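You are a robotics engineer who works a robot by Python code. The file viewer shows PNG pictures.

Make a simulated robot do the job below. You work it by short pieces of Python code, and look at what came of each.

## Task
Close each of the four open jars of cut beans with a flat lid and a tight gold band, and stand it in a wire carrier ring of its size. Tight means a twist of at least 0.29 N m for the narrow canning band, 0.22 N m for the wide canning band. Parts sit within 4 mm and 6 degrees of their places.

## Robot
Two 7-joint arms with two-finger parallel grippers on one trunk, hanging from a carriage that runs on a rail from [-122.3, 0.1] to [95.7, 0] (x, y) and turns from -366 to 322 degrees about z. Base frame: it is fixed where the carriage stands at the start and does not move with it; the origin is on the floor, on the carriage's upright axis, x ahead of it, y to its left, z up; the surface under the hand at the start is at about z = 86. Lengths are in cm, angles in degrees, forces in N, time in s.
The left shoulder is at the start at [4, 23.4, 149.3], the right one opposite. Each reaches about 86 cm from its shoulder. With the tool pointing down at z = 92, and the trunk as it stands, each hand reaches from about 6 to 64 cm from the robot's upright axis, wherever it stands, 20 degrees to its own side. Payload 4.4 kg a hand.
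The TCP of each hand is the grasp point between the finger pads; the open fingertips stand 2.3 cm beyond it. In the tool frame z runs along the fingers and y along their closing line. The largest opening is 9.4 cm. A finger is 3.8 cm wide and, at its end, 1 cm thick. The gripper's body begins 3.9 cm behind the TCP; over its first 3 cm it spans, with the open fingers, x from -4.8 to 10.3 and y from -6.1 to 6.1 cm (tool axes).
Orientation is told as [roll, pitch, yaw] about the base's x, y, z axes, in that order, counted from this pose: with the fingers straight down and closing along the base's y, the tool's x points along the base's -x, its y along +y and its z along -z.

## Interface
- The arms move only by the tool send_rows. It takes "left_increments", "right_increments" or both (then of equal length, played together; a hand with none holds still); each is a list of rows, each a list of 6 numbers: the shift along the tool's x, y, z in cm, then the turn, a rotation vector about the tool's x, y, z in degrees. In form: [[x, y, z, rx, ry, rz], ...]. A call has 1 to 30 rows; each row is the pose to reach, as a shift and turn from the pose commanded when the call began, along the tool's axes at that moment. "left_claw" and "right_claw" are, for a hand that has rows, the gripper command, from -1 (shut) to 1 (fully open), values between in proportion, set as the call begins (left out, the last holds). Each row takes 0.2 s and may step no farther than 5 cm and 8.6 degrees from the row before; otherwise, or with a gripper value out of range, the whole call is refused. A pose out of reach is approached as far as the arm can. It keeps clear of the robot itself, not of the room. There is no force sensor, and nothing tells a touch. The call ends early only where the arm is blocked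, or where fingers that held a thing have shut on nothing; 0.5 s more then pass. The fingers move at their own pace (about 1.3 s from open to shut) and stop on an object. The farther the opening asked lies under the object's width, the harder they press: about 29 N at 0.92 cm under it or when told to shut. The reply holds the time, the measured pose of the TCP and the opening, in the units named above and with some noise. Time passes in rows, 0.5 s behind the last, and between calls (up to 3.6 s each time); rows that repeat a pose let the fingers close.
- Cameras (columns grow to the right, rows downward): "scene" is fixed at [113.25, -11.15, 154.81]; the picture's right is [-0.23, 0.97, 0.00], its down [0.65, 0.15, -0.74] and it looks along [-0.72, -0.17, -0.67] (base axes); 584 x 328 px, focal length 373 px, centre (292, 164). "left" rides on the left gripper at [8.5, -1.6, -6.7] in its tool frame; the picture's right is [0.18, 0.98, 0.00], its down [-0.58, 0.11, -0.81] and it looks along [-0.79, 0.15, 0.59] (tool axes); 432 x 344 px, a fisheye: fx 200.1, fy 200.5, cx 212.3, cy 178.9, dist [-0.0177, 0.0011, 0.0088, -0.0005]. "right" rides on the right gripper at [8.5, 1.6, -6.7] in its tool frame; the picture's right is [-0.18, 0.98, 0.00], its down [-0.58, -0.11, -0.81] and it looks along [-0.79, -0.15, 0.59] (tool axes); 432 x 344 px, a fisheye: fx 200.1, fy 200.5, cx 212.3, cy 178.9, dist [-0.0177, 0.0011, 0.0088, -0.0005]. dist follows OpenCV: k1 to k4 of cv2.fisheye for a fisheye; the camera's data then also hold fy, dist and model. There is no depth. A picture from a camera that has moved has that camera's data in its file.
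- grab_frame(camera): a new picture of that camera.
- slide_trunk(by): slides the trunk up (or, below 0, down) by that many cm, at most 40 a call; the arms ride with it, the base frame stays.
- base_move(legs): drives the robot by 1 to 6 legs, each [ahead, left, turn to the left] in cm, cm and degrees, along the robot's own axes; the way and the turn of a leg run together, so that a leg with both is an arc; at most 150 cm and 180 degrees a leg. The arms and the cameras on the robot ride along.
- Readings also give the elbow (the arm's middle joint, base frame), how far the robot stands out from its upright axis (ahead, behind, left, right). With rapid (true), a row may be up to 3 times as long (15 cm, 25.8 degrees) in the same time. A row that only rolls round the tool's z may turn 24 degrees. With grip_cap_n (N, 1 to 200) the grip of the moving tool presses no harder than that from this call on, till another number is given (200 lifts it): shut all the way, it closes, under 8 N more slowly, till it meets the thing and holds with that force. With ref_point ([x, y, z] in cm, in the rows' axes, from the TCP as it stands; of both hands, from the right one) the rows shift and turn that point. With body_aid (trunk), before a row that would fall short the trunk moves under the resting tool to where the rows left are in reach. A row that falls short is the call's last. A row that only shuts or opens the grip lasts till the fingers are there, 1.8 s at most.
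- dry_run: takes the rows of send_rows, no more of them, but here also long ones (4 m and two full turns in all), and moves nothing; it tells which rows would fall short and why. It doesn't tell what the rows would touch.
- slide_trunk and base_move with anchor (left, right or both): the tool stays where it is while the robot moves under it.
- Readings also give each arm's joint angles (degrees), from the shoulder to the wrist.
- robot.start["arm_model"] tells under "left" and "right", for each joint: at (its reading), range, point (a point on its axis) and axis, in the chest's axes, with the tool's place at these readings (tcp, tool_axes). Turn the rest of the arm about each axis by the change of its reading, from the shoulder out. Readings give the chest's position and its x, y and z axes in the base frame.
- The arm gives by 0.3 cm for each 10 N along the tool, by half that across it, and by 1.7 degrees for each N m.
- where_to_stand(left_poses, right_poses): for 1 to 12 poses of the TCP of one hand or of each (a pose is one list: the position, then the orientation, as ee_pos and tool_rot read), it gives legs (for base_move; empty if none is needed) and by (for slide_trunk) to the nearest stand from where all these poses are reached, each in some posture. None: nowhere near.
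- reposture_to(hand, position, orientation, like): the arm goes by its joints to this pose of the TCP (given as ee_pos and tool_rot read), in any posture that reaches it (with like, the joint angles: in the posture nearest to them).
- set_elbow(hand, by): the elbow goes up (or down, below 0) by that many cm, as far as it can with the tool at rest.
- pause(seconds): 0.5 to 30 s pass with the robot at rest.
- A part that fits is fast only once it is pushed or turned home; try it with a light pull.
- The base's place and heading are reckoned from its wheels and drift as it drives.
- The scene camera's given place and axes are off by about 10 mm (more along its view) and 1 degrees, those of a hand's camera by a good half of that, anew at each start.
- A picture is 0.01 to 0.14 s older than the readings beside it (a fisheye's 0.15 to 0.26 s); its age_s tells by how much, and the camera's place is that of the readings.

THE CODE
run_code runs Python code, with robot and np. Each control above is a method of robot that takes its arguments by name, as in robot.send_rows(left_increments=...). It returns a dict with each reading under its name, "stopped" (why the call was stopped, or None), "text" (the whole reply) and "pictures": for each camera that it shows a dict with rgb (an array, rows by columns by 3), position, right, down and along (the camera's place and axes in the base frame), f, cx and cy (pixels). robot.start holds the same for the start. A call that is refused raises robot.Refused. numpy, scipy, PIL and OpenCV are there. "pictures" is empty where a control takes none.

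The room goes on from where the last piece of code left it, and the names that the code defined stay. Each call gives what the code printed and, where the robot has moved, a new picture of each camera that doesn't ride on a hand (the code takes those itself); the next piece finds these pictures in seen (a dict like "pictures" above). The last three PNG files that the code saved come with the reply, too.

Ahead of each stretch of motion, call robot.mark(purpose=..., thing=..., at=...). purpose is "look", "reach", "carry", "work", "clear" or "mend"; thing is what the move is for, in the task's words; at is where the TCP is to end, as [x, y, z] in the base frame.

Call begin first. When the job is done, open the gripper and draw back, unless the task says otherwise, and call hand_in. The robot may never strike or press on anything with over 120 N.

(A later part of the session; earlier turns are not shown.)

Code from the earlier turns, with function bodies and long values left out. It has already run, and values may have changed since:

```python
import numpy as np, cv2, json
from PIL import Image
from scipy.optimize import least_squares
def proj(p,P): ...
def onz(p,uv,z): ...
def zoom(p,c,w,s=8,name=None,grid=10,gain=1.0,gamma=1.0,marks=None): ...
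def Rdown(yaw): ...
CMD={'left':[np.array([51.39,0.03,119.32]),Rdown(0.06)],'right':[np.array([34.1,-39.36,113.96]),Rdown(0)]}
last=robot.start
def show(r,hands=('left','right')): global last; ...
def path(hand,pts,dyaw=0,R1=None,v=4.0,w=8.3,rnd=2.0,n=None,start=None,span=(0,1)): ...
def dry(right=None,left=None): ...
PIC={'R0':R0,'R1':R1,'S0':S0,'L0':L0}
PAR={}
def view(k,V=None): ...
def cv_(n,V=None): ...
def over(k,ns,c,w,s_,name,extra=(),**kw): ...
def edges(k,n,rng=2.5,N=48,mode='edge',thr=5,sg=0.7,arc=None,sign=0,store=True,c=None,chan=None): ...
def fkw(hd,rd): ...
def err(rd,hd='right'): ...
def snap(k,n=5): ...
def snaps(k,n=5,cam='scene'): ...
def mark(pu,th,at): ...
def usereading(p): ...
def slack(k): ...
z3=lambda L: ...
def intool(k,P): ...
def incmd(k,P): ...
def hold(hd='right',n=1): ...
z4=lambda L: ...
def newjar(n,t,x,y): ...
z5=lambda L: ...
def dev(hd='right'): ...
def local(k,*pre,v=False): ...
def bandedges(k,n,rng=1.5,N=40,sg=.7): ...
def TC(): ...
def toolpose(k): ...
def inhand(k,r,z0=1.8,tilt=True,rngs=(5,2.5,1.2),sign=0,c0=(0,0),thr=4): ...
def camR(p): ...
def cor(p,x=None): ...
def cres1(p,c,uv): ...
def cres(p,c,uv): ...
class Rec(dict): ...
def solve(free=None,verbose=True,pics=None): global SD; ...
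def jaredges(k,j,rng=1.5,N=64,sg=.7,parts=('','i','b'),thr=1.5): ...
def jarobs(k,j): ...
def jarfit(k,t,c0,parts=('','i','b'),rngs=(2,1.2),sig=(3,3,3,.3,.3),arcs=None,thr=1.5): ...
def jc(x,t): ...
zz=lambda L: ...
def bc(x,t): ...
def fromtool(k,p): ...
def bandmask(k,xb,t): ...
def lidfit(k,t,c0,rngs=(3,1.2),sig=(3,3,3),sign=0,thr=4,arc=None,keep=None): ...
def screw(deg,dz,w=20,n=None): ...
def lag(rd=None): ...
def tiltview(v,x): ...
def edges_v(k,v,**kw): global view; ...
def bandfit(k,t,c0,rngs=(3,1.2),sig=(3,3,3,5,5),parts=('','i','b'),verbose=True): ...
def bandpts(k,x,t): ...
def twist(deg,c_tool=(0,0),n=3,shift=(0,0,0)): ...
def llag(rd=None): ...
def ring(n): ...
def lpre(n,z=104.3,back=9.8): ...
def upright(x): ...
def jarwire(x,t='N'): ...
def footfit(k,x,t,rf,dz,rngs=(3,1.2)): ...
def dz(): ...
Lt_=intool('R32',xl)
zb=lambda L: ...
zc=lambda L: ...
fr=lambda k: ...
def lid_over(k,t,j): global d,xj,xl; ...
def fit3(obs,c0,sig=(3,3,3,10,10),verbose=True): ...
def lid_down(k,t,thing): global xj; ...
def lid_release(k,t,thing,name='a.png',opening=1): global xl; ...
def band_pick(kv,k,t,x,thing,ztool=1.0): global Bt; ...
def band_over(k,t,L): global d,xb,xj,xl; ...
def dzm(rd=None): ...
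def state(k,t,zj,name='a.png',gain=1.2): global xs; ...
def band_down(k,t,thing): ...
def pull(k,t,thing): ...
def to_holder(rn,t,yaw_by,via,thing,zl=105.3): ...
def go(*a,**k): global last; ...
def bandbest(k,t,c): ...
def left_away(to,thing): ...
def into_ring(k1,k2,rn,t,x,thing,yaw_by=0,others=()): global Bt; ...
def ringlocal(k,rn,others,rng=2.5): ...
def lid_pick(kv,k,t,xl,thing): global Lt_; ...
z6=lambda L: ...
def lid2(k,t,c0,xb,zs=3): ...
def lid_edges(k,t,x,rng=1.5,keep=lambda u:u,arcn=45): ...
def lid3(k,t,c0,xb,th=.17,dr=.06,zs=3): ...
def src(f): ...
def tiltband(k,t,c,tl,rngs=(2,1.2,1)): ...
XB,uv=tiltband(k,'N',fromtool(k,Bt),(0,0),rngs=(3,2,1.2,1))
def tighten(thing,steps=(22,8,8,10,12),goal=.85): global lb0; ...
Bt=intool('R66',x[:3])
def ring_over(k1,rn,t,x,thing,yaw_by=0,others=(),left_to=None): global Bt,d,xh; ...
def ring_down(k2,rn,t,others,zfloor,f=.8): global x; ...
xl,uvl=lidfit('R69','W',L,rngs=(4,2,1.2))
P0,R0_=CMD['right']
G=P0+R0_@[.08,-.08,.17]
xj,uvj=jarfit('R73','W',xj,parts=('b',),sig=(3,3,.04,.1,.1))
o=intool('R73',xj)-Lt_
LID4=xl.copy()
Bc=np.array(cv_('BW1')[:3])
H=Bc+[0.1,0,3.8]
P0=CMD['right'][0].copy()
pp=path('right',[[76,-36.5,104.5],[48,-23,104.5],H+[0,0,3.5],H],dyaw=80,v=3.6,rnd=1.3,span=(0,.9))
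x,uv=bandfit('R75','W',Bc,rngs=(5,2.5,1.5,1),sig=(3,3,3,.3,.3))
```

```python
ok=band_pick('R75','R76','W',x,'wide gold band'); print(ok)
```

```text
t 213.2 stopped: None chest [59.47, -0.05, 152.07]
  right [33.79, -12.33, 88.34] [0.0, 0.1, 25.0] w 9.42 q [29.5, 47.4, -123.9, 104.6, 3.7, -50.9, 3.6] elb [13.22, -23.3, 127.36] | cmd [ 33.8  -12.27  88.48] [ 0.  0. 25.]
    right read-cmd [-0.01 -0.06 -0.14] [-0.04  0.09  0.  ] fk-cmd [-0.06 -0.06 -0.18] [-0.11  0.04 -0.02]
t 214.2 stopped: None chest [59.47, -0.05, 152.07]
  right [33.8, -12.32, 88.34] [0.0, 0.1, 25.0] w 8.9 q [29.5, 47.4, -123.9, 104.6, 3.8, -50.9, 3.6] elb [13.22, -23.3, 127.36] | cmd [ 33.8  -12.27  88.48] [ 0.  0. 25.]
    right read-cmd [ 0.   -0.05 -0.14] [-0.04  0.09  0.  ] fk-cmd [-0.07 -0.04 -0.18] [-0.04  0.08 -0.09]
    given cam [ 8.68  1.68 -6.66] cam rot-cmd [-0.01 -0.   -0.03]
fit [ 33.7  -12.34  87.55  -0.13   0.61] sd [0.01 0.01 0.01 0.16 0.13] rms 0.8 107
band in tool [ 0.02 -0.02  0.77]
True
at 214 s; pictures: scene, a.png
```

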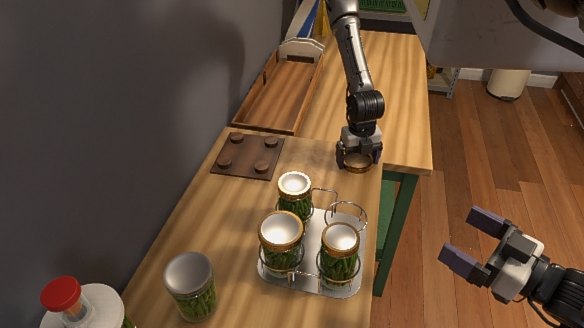

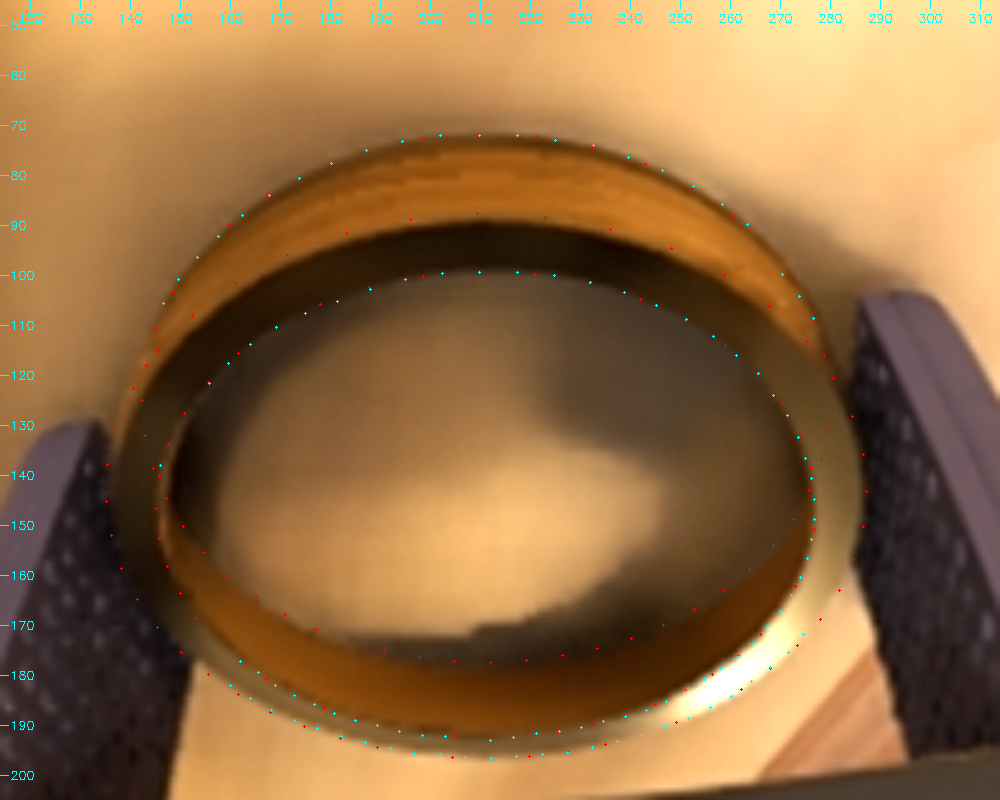

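```python
P0=CMD['right'][0].copy(); Rt=Rdown(126); G=LID4+[0.08,0,2.8]-Rt@Bt; mark('carry','wide gold band',G-[0,0,2.3])
pp=path('right',[P0+[0,0,7],[47,-22,104.7],[77,-36.5,104.5],G+[0,0,2],G],dyaw=101,v=3.6,rnd=1.2,span=(.06,.92)); dry(right=pp)
r=go(right=pp); snap('R77'); k='R77'; A4=Rt
def gap(k,t,L,A):
    global XB,xl,xj
    XB,uv=tiltband(k,t,fromtool(k,Bt),(0,0),rngs=(2,1.2,1)); print('band in tool',intool(k,XB[:3]),Bt)
    xb=fromtool(k,Bt); xbb=xb-[0,0,1.75]
    x0,_=lid3(k,t,L,xb,zs=.003); x0,_=lid3(k,t,x0,xb,zs=.003); print('known z',(x0-xbb)@A)
    xl,uvl=lid3(k,t,x0,xb,zs=3); print('free z',(xl-xbb)@A)
    xj,uvj=jarfit(k,t,x0-[0,0,.15],parts=('b',),sig=(3,3,.02,.1,.1),rngs=(2,1.2)); print('bead',(xj-xbb)@A)
    over(k,[],(214,125),(180,160),7,'a.png',gain=1.2,extra=[(bandpts(k,XB,t),(255,0,0)),(uvl,(0,255,255)),(uvj,(0,255,255))]);
gap(k,'W',LID4,A4)
```

```text
dry [21] every row is in reach
t 218.9 stopped: None chest [59.47, -0.05, 152.13]
  right [82.02, -38.04, 101.15] [0.3, 0.0, 125.7] w 8.9 q [61.7, -15.7, -117.4, 56.5, 75.1, -60.5, -124.2] elb [53.89, -35.61, 134.15] | cmd [ 82.18 -38.13 101.28] [  0.   0. 126.]
    right read-cmd [-0.16  0.09 -0.13] [-0.18  0.24 -0.3 ] fk-cmd [-0.09  0.1  -0.13] [-0.22  0.16 -0.21]
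    given cam [ 8.41  1.69 -6.74] cam rot-cmd [-0.14  0.2  -0.21]
fit [ 81.99 -38.03 100.36  -0.6   -0.27] sd [0.01 0.01 0.01 0.14 0.16] rms 1.0 105
band in tool [ 0.01 -0.02  0.81] [ 0.02 -0.02  0.77]
lid [ 82.2  -38.17  97.7 ] 11 26 43
lid [ 82.2  -38.17  97.71] 11 26 43
known z [ 0.23 -0.08  0.95]
lid [ 82.21 -38.19  97.74] 9 26 43
free z [ 0.24 -0.09  0.91]
Traceback (most recent call last):
  File "code105", line 10, in gap
    xj,uvj=jarfit(k,t,x0-[0,0,.15],parts=('b',),sig=(3,3,.02,.1,.1),rngs=(2,1.2)); print('bead',(xj-xbb)@A)
           ~~~~~~^^^^^^^^^^^^^^^^^^^^^^^^^^^^^^^^^^^^^^^^^^^^^^^^^^^^^^^^^^^^^^^^
  File "code33", line 11, in jarfit
    x=fit3(obs,c0,sig=sig,verbose=rng==rngs[-1])
  File "code56", line 6, in fit3
    o=least_squares(f,p0,loss='soft_l1')
  File "code56", line 5, in f
    return np.r_[np.concatenate([cres(tiltview(v,x),[0,0,dz,rad],uv)/sg for v,dz,rad,uv,sg in obs]),np.repeat((x-p0)/np.array(sig)/10,100)]
                 ~~~~~~~~~~~~~~^^^^^^^^^^^^^^^^^^^^^^^^^^^^^^^^^^^^^^^^^^^^^^^^^^^^^^^^^^^^^^^^^^^^
ValueError: need at least one array to concatenate
at 219 s; pictures: scene
```

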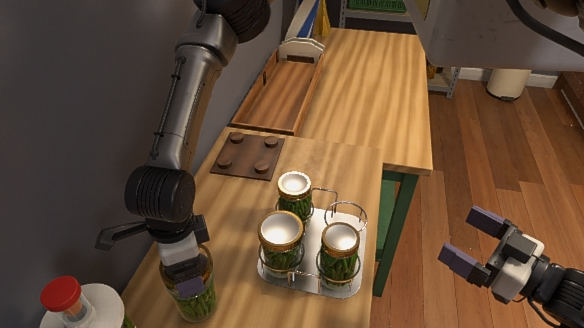

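```python
def gap(k,t,L,A):
    global XB,xl,xj
    XB,uv=tiltband(k,t,fromtool(k,Bt),(0,0),rngs=(2,1.2,1)); print('band in tool',intool(k,XB[:3]),Bt)
    xb=fromtool(k,Bt); xbb=xb-[0,0,1.75]
    x0,_=lid3(k,t,L,xb,zs=.003); x0,_=lid3(k,t,x0,xb,zs=.003); print('known z',(x0-xbb)@A)
    xl,uvl=lid3(k,t,x0,xb,zs=3); print('free z',(xl-xbb)@A); ex=[(bandpts(k,XB,t),(255,0,0)),(uvl,(0,255,255))]
    try: xj,uvj=jarfit(k,t,x0-[0,0,.15],parts=('b',),sig=(3,3,.02,.1,.1),rngs=(3,1.5)); print('bead',(xj-xbb)@A); ex.append((uvj,(0,255,255)))
    except ValueError: print('no bead')
    over(k,[jc(x0-[0,0,.15],t)[2]],(214,125),(180,160),7,'a.png',gain=1.2,extra=ex);
gap(k,'W',LID4,A4)
```

```text
fit [ 81.99 -38.03 100.36  -0.6   -0.27] sd [0.01 0.01 0.01 0.14 0.16] rms 1.0 105
band in tool [ 0.01 -0.02  0.81] [ 0.02 -0.02  0.77]
lid [ 82.2  -38.17  97.7 ] 11 26 43
lid [ 82.2  -38.17  97.71] 11 26 43
known z [ 0.23 -0.08  0.95]
lid [ 82.21 -38.19  97.74] 9 26 43
free z [ 0.24 -0.09  0.91]
fit [ 82.29 -37.96  97.56  -0.    -0.01] sd [0.06 0.02 0.02 0.1  0.1 ] rms 1.29 12
bead [ 0.1  -0.28  1.09]
at 219 s; pictures: a.png
```

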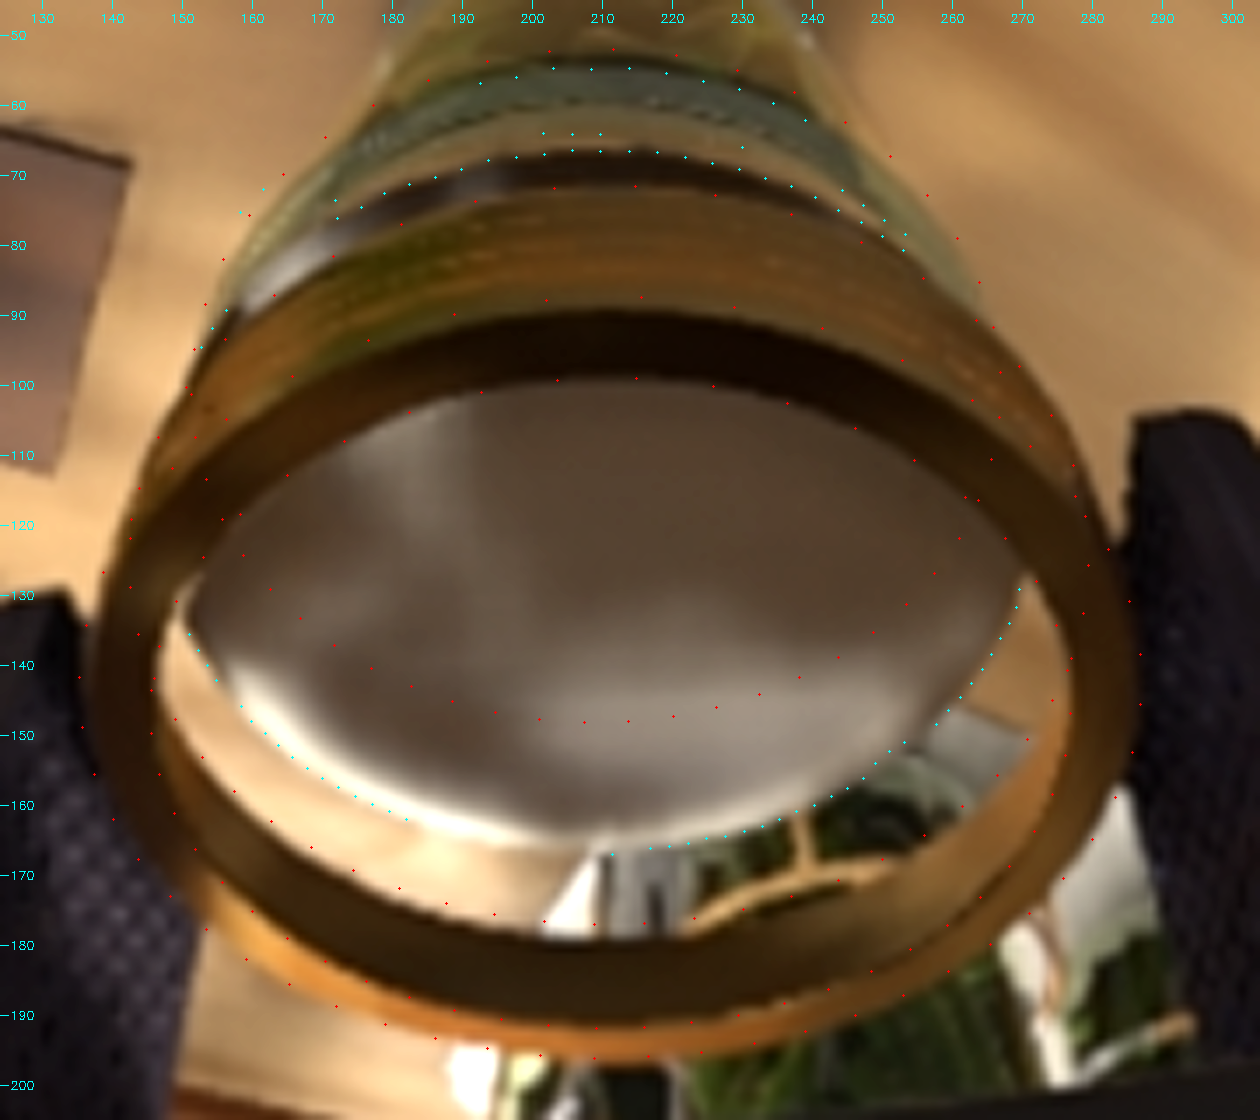

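```python
P0=CMD['right'][0].copy(); z0=dzm(); sh=A4@[.21,-.08,0]
r=go(right=path('right',[P0+sh-[0,0,.5]],n=3)); print('give',dzm()-z0); snap('R78'); gap('R78','W',np.array([82.2,-38.17,97.7]),A4)
```

```text
t 219.6 stopped: None chest [59.47, -0.04, 152.12]
  right [82.15, -38.11, 100.75] [0.3, 0.0, 125.6] w 8.9 q [60.9, -16.4, -117.3, 54.5, 75.3, -60.4, -125.4] elb [54.32, -35.18, 133.59] | cmd [ 82.37 -38.25 100.78] [  0.   0. 126.]
give 0.07491612743237397
    right read-cmd [-0.22  0.14 -0.03] [-0.18  0.24 -0.4 ] fk-cmd [-0.04  0.16 -0.08] [-0.12  0.26 -0.22]
    given cam [ 8.52  1.66 -6.66] cam rot-cmd [-0.17  0.25 -0.29]
fit [ 82.15 -38.11  99.89  -0.3   -0.01] sd [0.01 0.01 0.01 0.14 0.16] rms 0.91 105
band in tool [-0.03 -0.01  0.84] [ 0.02 -0.02  0.77]
lid [ 82.32 -38.26  97.7 ] 11 0 35
lid [ 82.36 -38.39  97.7 ] 16 3 42
known z [0.3  0.01 0.51]
lid [ 82.25 -38.36  97.57] 15 3 38
free z [0.22 0.08 0.64]
fit [ 82.27 -38.4   97.55   0.     0.  ] sd [0.04 0.04 0.02 0.1  0.1 ] rms 0.64 5
bead [0.26 0.09 0.66]
at 220 s; pictures: scene, a.png
```

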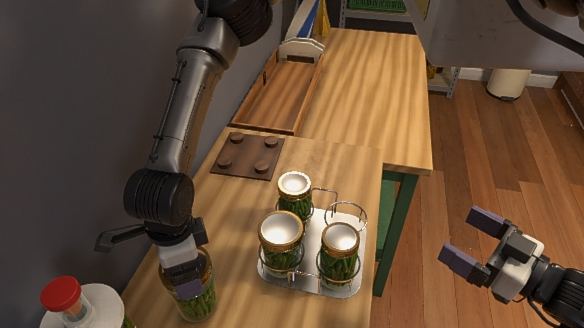

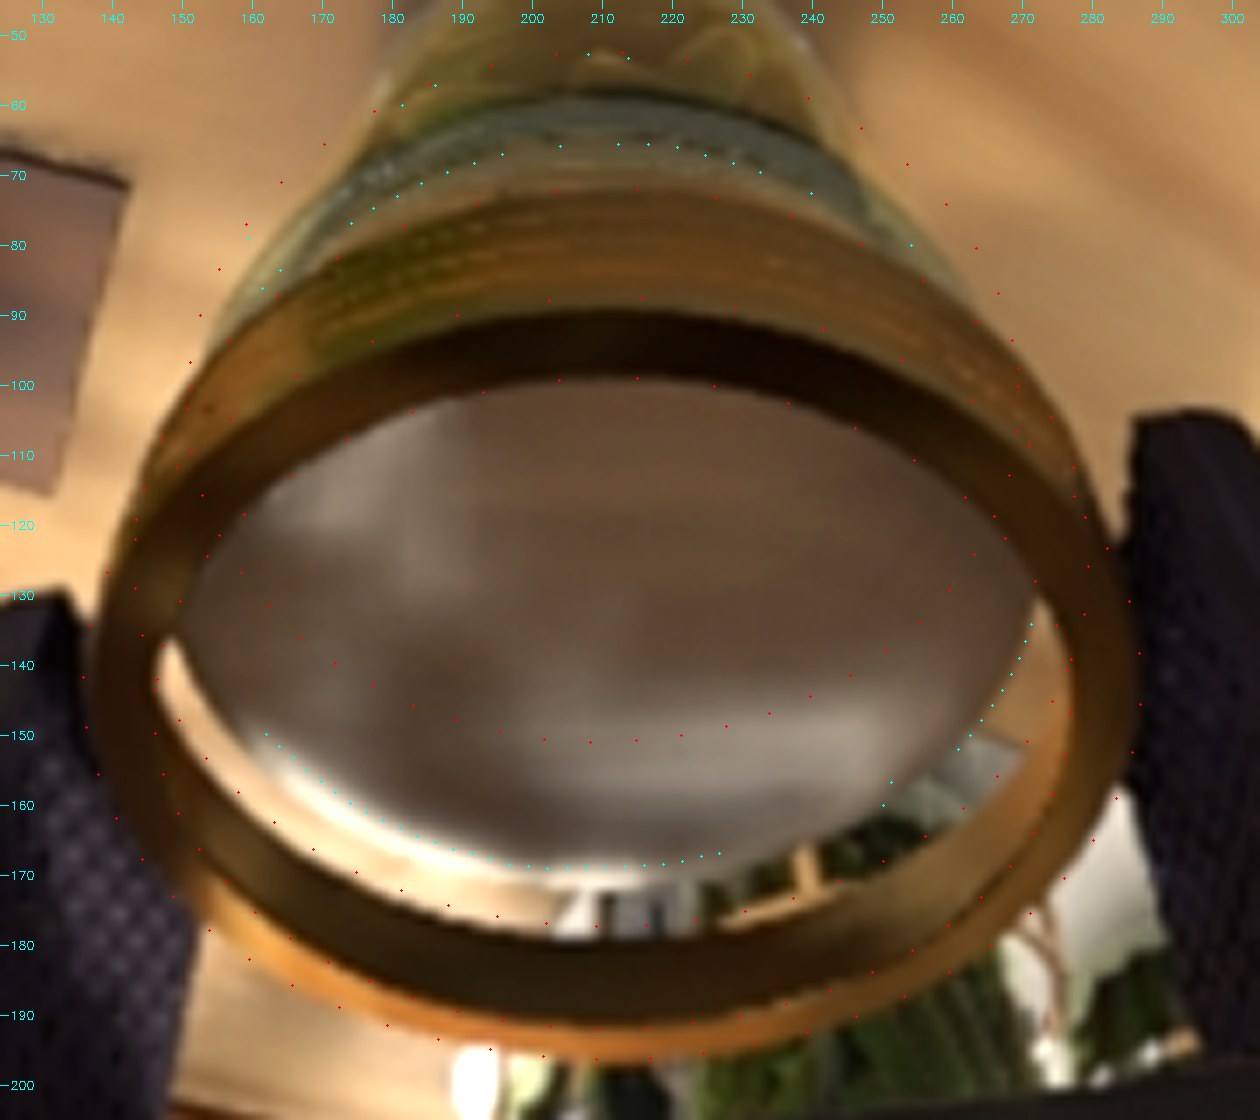

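```python
k='R78'; xb=fromtool(k,Bt); xbb=xb-[0,0,1.75]
pts=np.array([[148.8,136],[152,143],[158.5,151.5],[212,172],[219,171.3],[228,169.3],[234,167.3],[244,162.9],[262,151],[268.5,140.5],[271.6,132]])
o=least_squares(lambda p:cres(view(k),[p[0],p[1],p[2]+.085,PAR['LWr']],pts),xbb-[0,0,.4]); print('far only',(o.x-xbb)@A4,o.fun.round(2))
xl,uvl=lid3(k,'W',xbb+A4@[.1,-.03,.42],xb,zs=3); print('free z',(xl-xbb)@A4)
for kk in('R77','R78'):
    im=PIC[kk]['rgb'].astype(float)
    print(kk); print(np.c_[np.arange(52,75),im[52:75,206:213].mean(1).round(0)].astype(int).tolist())
Image.fromarray(np.vstack([zoom(PIC[kk],(210,75),(130,50),11,gain=1.8) for kk in('R77','R78')])).save('b.png')
over(k,[],(214,125),(180,160),7,'a.png',gain=1.2,extra=[(uvl,(0,255,255))]);
```

```text
far only [-0.1  -0.1   0.66] [-0.01  0.02 -0.1   0.53  0.34 -0.1  -0.43 -0.72  0.57 -0.02 -0.07]
lid [ 82.35 -38.29  97.79] 11 0 35
free z [ 0.22 -0.04  0.42]
R77
[[52, 53, 43, 21], [53, 35, 28, 12], [54, 41, 38, 24], [55, 56, 54, 42], [56, 58, 58, 45], [57, 59, 59, 44], [58, 60, 59, 43], [59, 61, 56, 38], [60, 76, 68, 46], [61, 81, 71, 47], [62, 82, 69, 44], [63, 84, 68, 40], [64, 90, 70, 41], [65, 96, 75, 49], [66, 61, 44, 24], [67, 34, 21, 8], [68, 28, 18, 9], [69, 28, 18, 9], [70, 32, 20, 10], [71, 45, 32, 17], [72, 62, 46, 26], [73, 63, 45, 21], [74, 65, 44, 19]]
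R78
[[52, 74, 55, 27], [53, 86, 67, 37], [54, 77, 60, 31], [55, 68, 53, 26], [56, 60, 48, 25], [57, 43, 35, 16], [58, 35, 30, 15], [59, 52, 48, 34], [60, 59, 57, 44], [61, 59, 58, 45], [62, 60, 59, 43], [63, 69, 65, 48], [64, 71, 63, 43], [65, 74, 63, 41], [66, 79, 68, 45], [67, 80, 70, 45], [68, 87, 74, 47], [69, 82, 65, 37], [70, 82, 63, 35], [71, 84, 64, 38], [72, 69, 49, 24], [73, 63, 43, 19], [74, 67, 45, 19]]
at 220 s; pictures: b.png, a.png
```

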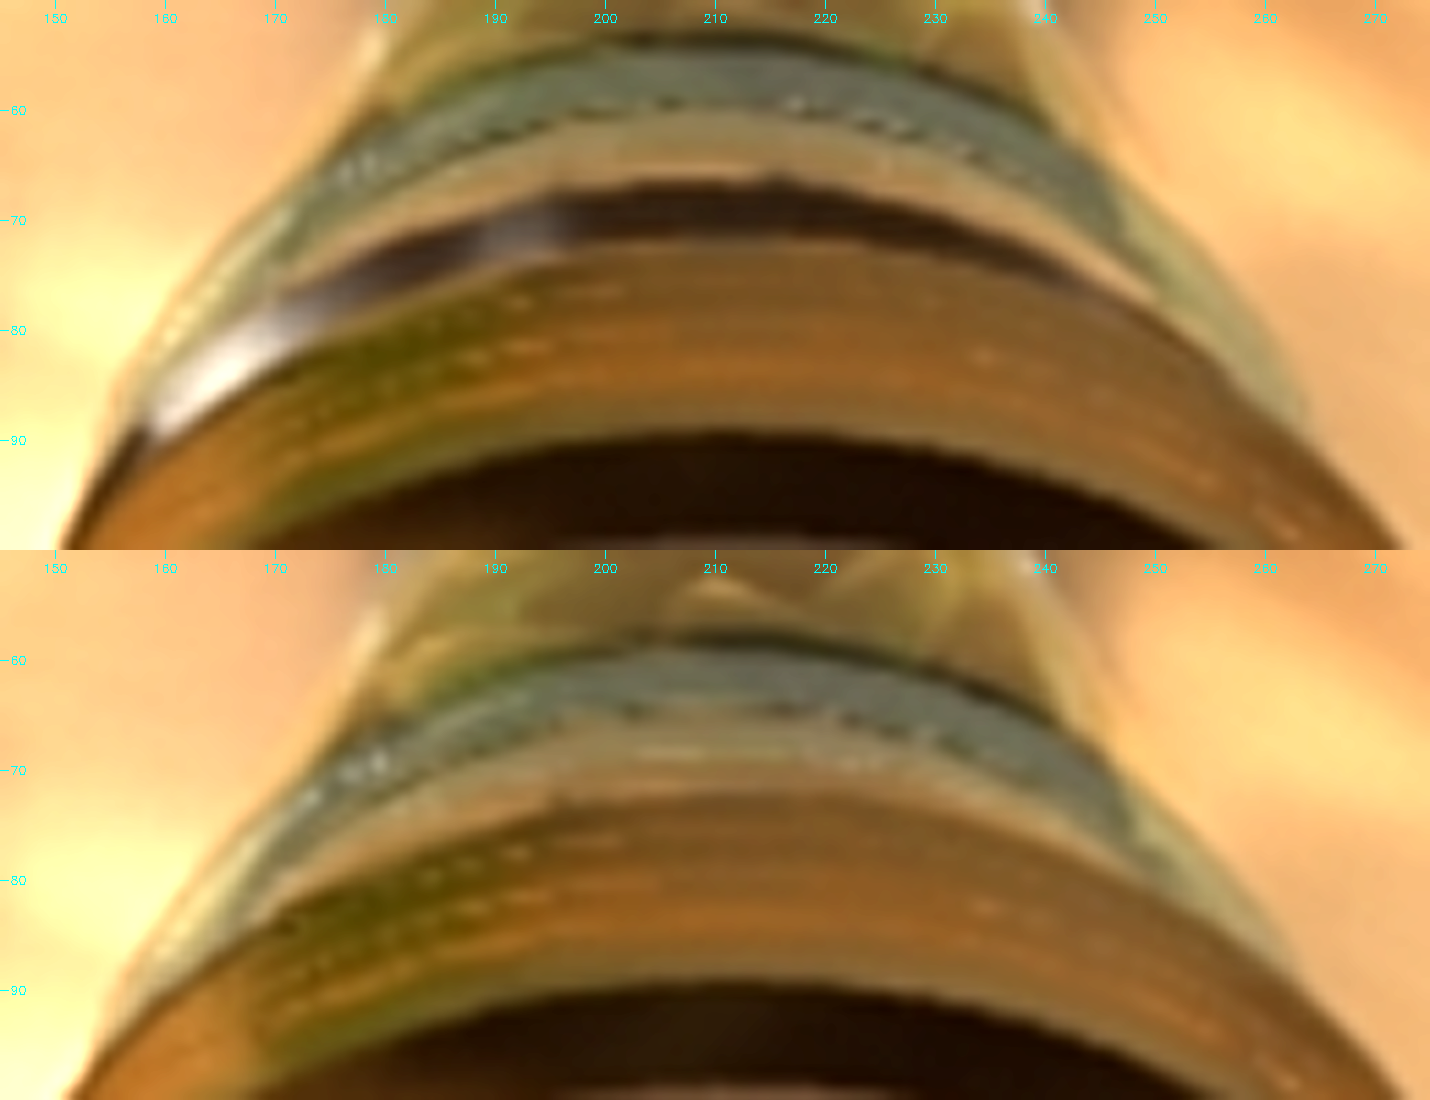

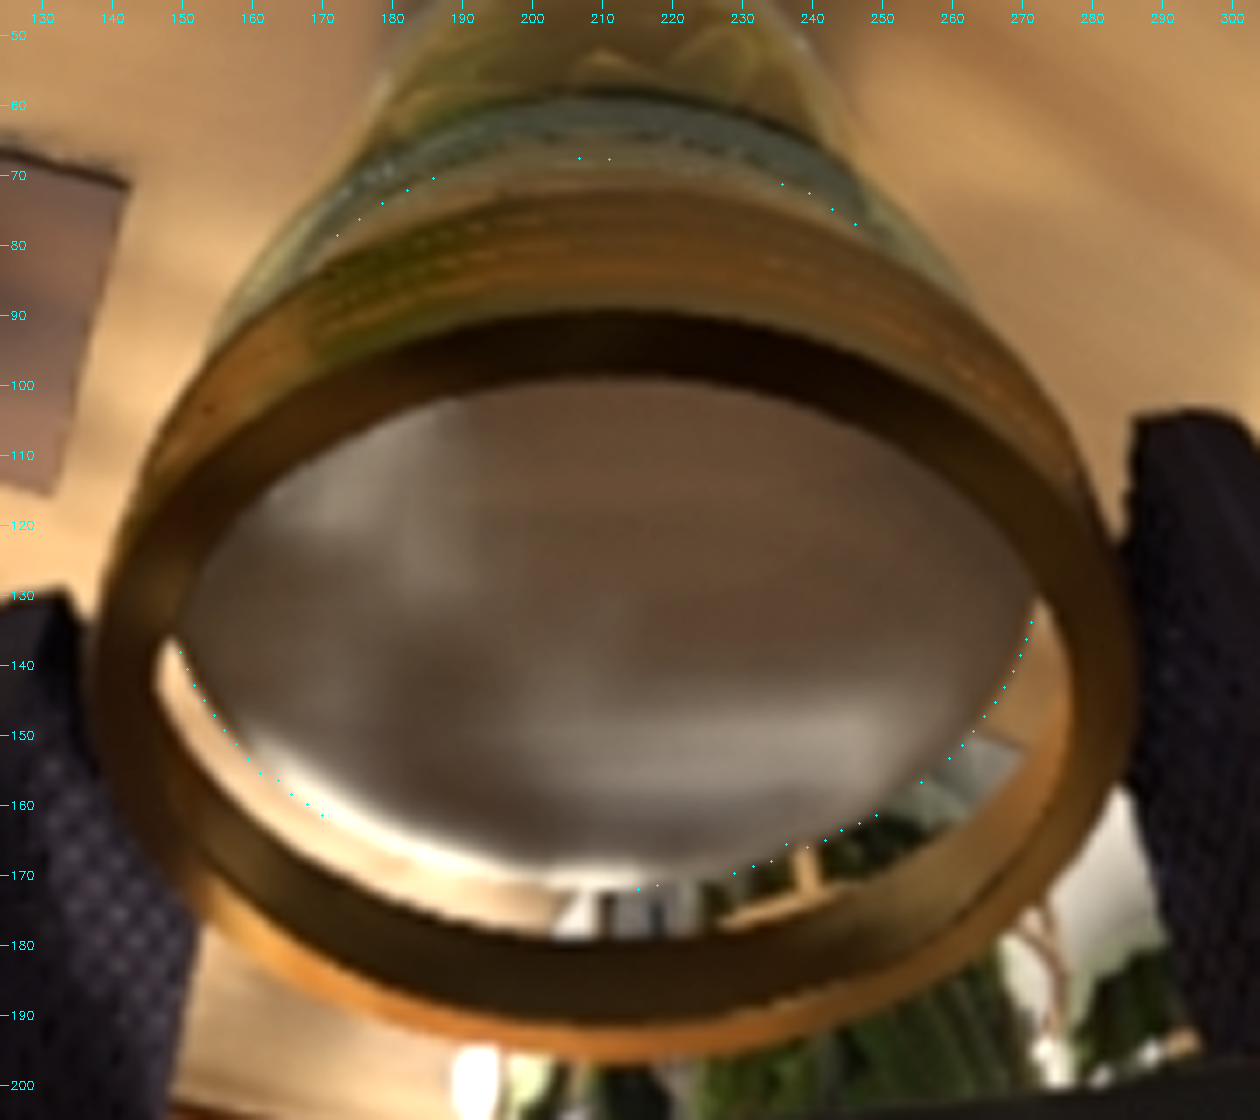

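```python
v=view('R77'); L=np.array([82.205,-38.18,97.72]); u=v['position']-L; u[2]=0; u/=np.linalg.norm(u)
F=np.array([L+u*4.04+[0,0,.085],L+u*4.225-[0,0,2.06],L-u*4.1+[0,0,.085]]); obs=np.array([5.6,4.5,5.3])
o=least_squares(lambda p:(proj(v,F-(u*p[0]-[0,0,p[1]]))-proj(v,F))[:,1]-obs,[0,0]); print(proj(v,F),o.x,o.fun,u@A4)
xbb7=fromtool('R77',Bt)-[0,0,1.75]; print('now',(L-xbb7-(u*o.x[0]-[0,0,o.x[1]]))@A4)
# where is the band's visible near foot edge against the lid's near edge (radial gap), for both band depths
for dzb in(0,.15):
    pb=onz(v,np.array([[210,71.4]]),xbb7[2]-dzb)[0]; print('band outer edge - lid edge',(pb+u*o.x[0]-L)@u-4.098)
```

```text
[[209.3   66.26]
 [209.41  51.89]
 [208.87 166.24]] [0.18 0.39] [ 0.07 -0.08 -0.02] [0.98 0.2  0.  ]
now [ 0.06 -0.12  0.54]
band outer edge - lid edge 0.16142593227600255
band outer edge - lid edge 0.09942887897103514
at 220 s; pictures: none, as the robot has not moved
```

```python
P0=CMD['right'][0].copy(); sh=A4@[.06,-.05,0]
r=go(right=path('right',[P0+sh-[0,0,.12],P0+sh-[0,0,1.05]],n=5,rnd=.05),quiet=True); g=dzm()-z0; print('give',g); snap('R79'); k='R79'
XB,uv=tiltband(k,'W',fromtool(k,Bt),(0,0),rngs=(3,2,1.2,1)); b=intool(k,XB[:3]); print(b,len(uv))
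if np.hypot(*XB[3:])<1.3 and np.linalg.norm(b-Bt)<.15 and g<.27 and len(uv)>90:
    r=go(right=path('right',[CMD['right'][0]-[0,0,.78]],n=4)); print('give',dzm()-z0); snap('R80'); k='R80'
    XB,uv=tiltband(k,'W',fromtool(k,Bt),(0,0),rngs=(3,2,1.2,1)); print(intool(k,XB[:3]))
over(k,[],(214,125),(180,160),7,'a.png',gain=1.2,extra=[(bandpts(k,XB,'W'),(255,0,0))]);
```

```text
give 0.38910843161207254
    right read-cmd [-0.04 -0.13  0.17] [ 0.32 -0.27 -0.1 ] fk-cmd [ 0.08 -0.17  0.35] [ 0.26 -0.12 -0.19]
    given cam [ 8.46  1.73 -6.78] cam rot-cmd [ 0.35 -0.08 -0.17]
fit [ 82.38 -38.44  99.23   1.6    0.67] sd [0.01 0.01 0.01 0.16 0.17] rms 1.04 98
[0.02 0.   0.74] 98
at 221 s; pictures: scene, a.png
```

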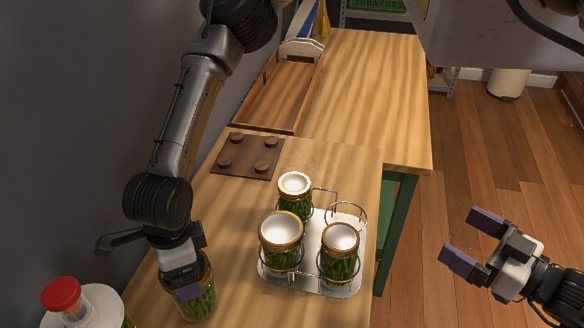

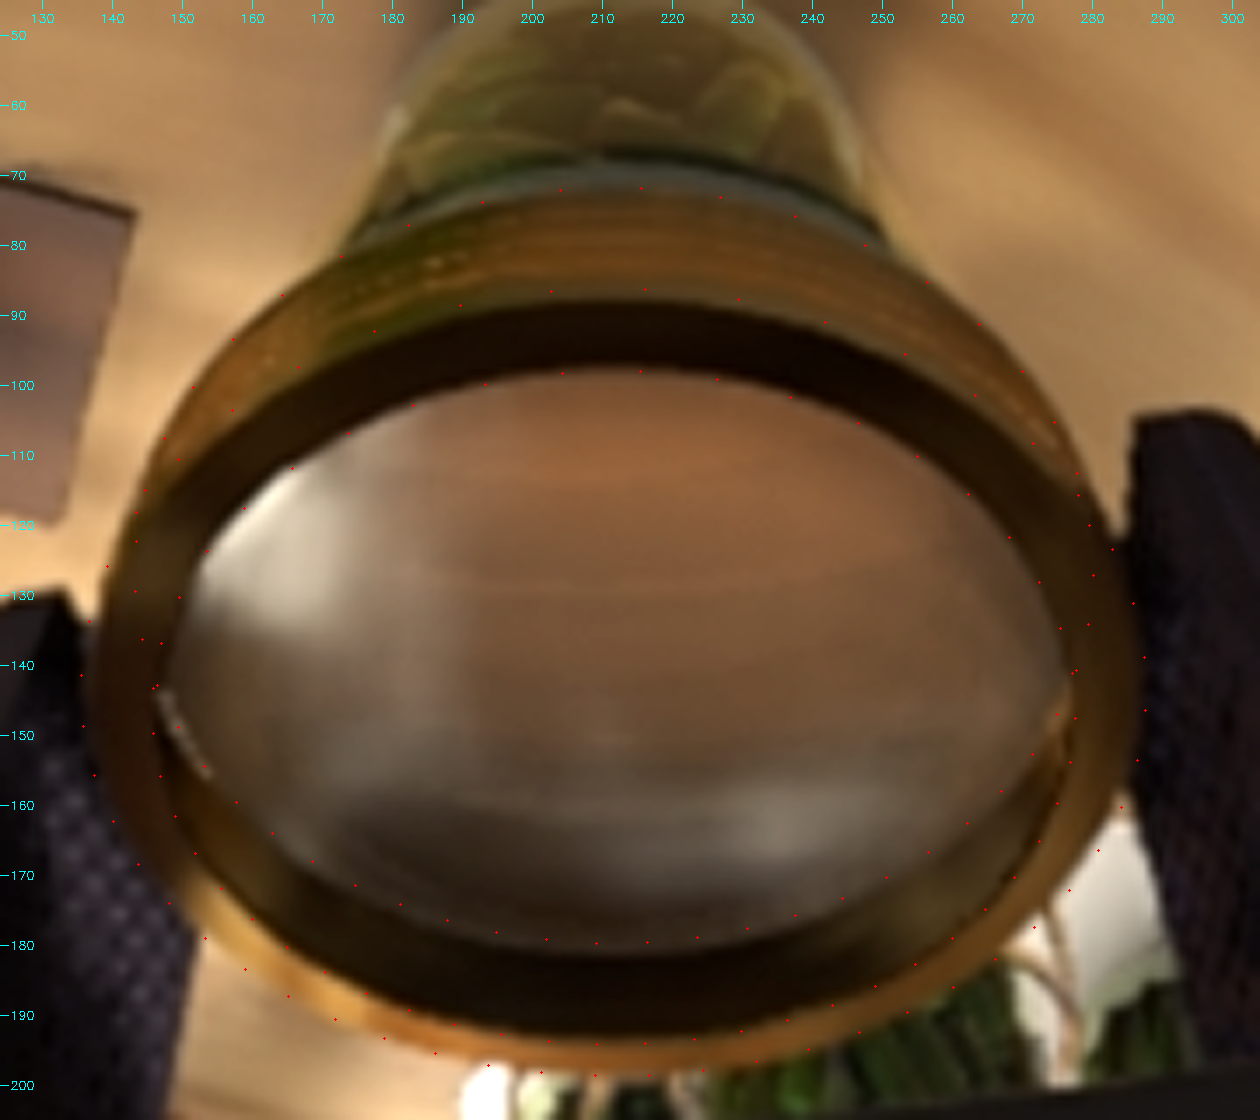

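```python
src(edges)
Image.fromarray(zoom(PIC['R79'],(212,150),(150,100),10,gain=2.4)).save('a.png')
Image.fromarray(np.vstack([zoom(PIC[kk],(210,65),(130,50),11,gain=1.8) for kk in('R78','R79')])).save('b.png')
from scipy.ndimage import gaussian_filter
def beadcols(k,y0,cols=np.arange(186,241,3)):
    im=gaussian_filter(PIC[k]['rgb'][...,2].astype(float),(.5,1)); out=[]
    for c in cols:
        yc=y0+(c-211)**2/135; a=int(round(yc))-3; g=np.diff(im[a:a+7,c]); i=int(np.argmax(g))
        if 0<i<5: out.append((c,a+i+.5+.5*(g[i-1]-g[i+1])/(g[i-1]-2*g[i]+g[i+1])))
    return np.array(out)
for kk,y0,zt in(('R77',54.2,5.5),('R78',58.7,5.1),('R79',68,4.35)):
    uv=beadcols(kk,y0); o=least_squares(lambda p:cres(view(kk),[*fromtool(kk,(p[0],p[1],zt)),4.225],uv)/.3,[0,0],loss='cauchy'); print(kk,len(uv),o.x,np.median(abs(o.fun))*.3,'base',fromtool(kk,(*o.x,zt)))
print(PIC['R77']['read']['right_joint angles'],PIC['R78']['read']['right_joint angles'],PIC['R79']['read']['right_joint angles'],sep='\n'); show(last)
```

```text
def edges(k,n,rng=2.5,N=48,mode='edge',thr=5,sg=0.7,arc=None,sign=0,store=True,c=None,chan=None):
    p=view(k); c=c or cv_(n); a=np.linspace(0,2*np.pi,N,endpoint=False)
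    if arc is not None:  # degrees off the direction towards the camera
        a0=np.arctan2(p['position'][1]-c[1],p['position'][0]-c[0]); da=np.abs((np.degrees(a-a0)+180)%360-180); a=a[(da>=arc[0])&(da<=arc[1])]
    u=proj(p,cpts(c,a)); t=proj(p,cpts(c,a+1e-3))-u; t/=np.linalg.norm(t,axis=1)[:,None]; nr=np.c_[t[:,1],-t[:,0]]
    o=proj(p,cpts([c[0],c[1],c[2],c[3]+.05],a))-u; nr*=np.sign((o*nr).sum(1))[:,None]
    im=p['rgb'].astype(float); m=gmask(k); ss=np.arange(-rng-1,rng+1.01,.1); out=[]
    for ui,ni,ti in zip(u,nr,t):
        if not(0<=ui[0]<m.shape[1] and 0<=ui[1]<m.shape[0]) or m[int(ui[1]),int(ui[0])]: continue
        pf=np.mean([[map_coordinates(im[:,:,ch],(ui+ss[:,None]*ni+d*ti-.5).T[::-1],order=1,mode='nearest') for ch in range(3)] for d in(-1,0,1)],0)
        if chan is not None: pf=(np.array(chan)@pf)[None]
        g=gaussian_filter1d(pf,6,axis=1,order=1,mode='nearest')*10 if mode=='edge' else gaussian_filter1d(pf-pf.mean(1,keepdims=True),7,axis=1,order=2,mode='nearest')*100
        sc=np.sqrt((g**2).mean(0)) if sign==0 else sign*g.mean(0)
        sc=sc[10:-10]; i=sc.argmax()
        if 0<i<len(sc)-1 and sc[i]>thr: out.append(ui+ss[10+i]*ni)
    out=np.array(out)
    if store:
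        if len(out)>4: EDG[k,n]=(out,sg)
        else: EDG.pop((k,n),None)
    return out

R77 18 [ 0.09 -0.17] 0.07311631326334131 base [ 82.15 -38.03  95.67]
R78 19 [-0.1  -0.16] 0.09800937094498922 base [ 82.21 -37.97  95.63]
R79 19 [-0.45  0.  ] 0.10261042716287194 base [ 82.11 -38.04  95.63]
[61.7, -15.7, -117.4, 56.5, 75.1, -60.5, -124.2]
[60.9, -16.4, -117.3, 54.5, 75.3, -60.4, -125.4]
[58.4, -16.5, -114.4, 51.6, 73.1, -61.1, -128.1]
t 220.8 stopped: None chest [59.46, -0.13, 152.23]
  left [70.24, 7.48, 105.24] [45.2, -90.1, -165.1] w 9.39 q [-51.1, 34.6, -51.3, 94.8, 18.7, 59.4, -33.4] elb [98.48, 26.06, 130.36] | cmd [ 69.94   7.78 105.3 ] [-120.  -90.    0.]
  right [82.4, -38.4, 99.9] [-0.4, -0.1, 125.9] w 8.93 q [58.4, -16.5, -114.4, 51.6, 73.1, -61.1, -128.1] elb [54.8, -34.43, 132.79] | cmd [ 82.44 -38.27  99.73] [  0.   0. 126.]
at 221 s; pictures: a.png, b.png
```

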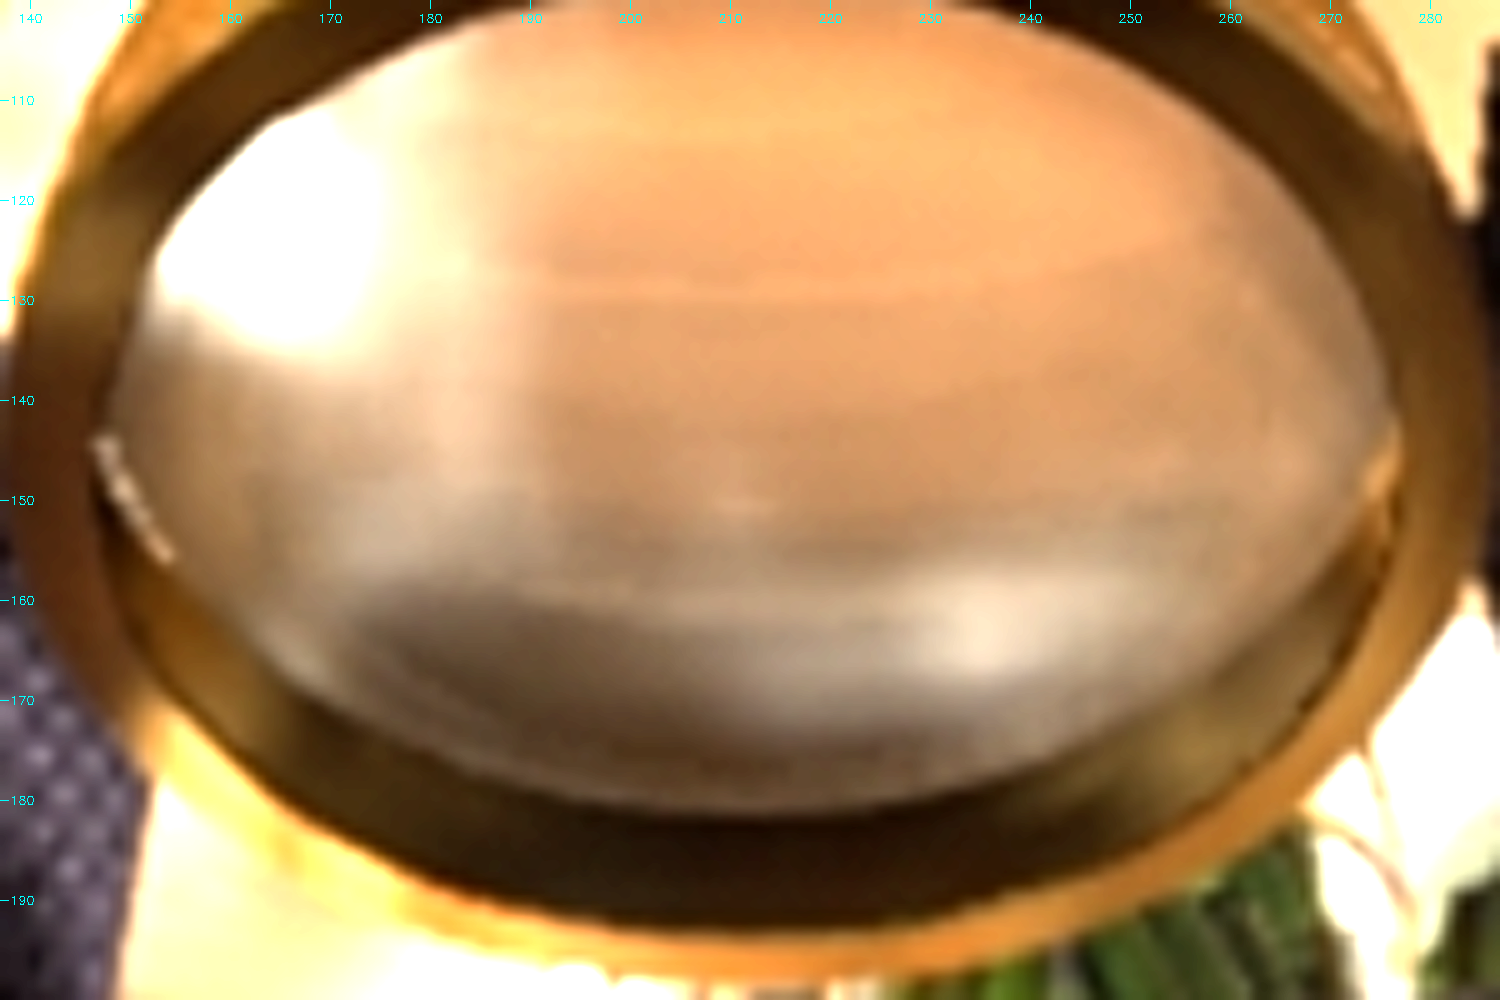

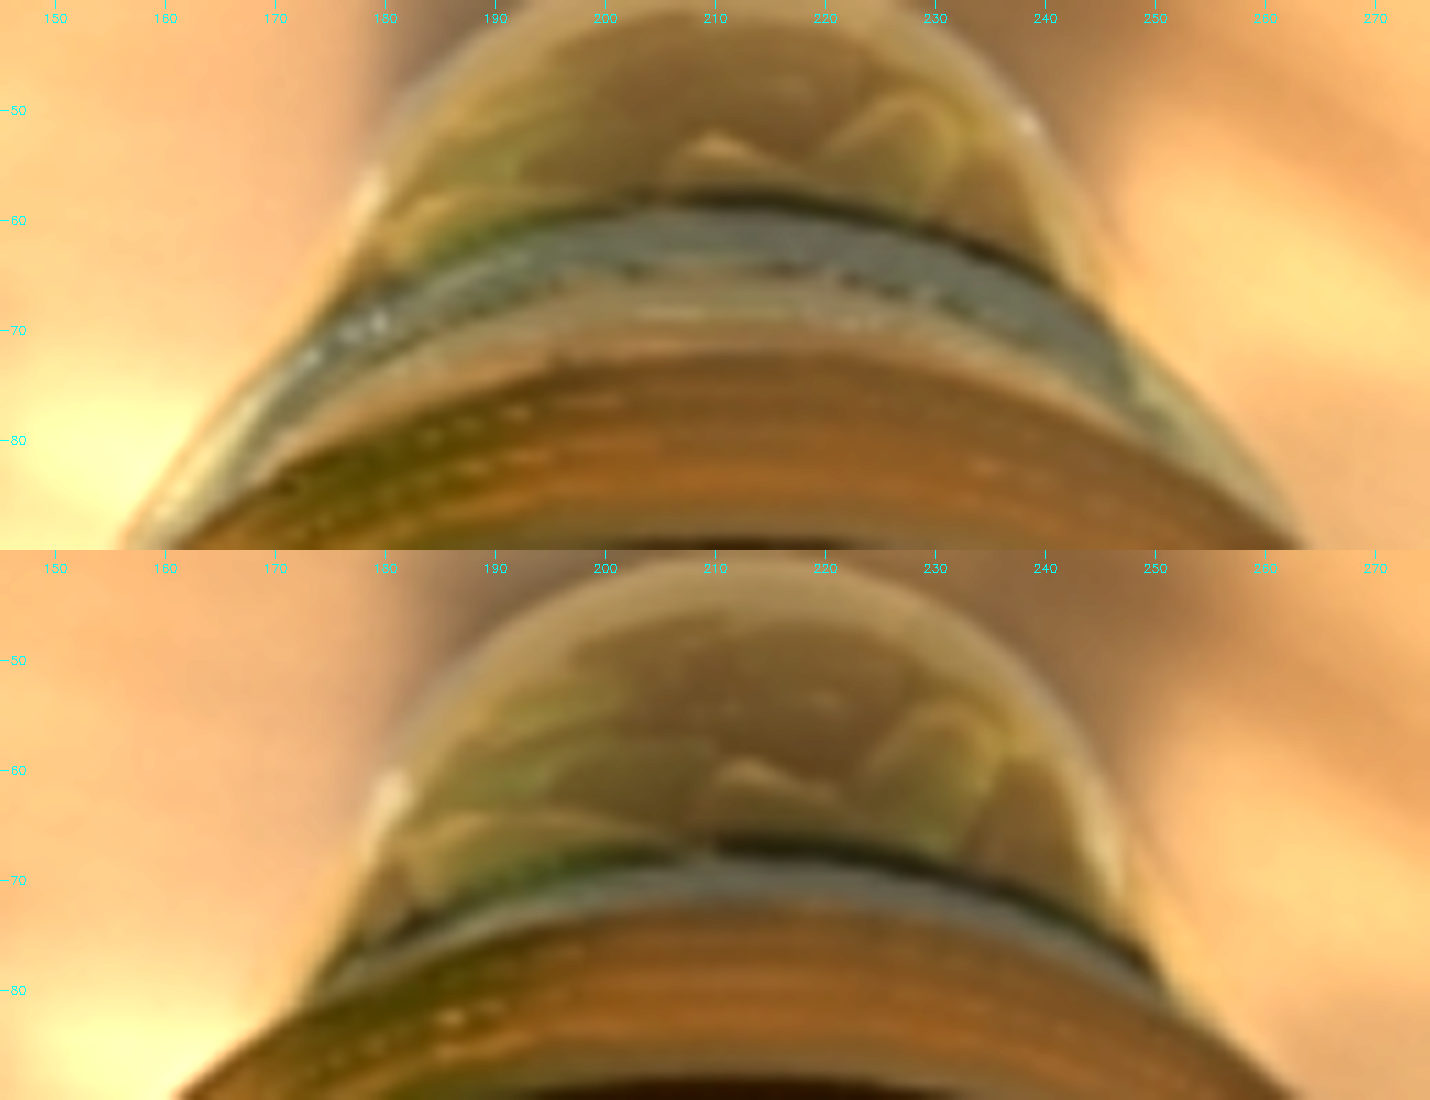

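```python
P0=CMD['right'][0].copy(); sh=A4@[-.15,.02,0]; mark('mend','wide gold band',P0+sh-[0,0,.8])
r=go(right=path('right',[P0+[0,0,.4],P0+sh+[0,0,.45]],n=4,rnd=.05)); print('give',dzm()-z0); snap('R80'); k='R80'
XB,uv=tiltband(k,'W',fromtool(k,Bt),(1,.5),rngs=(3,2,1.2,1)); print(intool(k,XB[:3]))
def beadpos(k):
    im=gaussian_filter(PIC[k]['rgb'][...,2].astype(float),(.5,1.5)); y0=50+np.argmax(np.diff(im[50:71,216]))+.3
    zt=CMD['right'][0][2]+dzm()-95.65; uv=beadcols(k,y0); o=least_squares(lambda p:cres(view(k),[*fromtool(k,(p[0],p[1],zt)),4.225],uv)/.3,[0,0],loss='cauchy'); print('bead row',y0,len(uv),'in tool',o.x,round(zt,2)); return o.x,uv
b,uvb=beadpos(k)
over(k,[],(214,125),(180,160),7,'a.png',gain=1.5,extra=[(uvb+.5,(0,255,255))]);
```

```text
t 221.8 stopped: None chest [59.45, -0.12, 152.21]
  right [82.28, -38.27, 100.06] [0.4, 0.0, 125.8] w 8.91 q [58.6, -16.2, -114.7, 52.7, 72.4, -61.4, -126.9] elb [54.25, -34.4, 132.81] | cmd [ 82.34 -38.16 100.18] [  0.   0. 126.]
give 0.019910040676492713
    right read-cmd [-0.06 -0.11 -0.12] [-0.23  0.32 -0.2 ] fk-cmd [-0.04 -0.1  -0.1 ] [-0.17  0.22 -0.24]
    given cam [ 8.43  1.68 -6.64] cam rot-cmd [-0.07  0.24 -0.28]
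fit [ 82.25 -38.3   99.33   1.94   1.52] sd [0.01 0.01 0.01 0.16 0.18] rms 1.0 96
[0.03 0.01 0.71]
bead row 66.3 19 in tool [-0.35 -0.07] 4.42
at 222 s; pictures: scene, a.png
```

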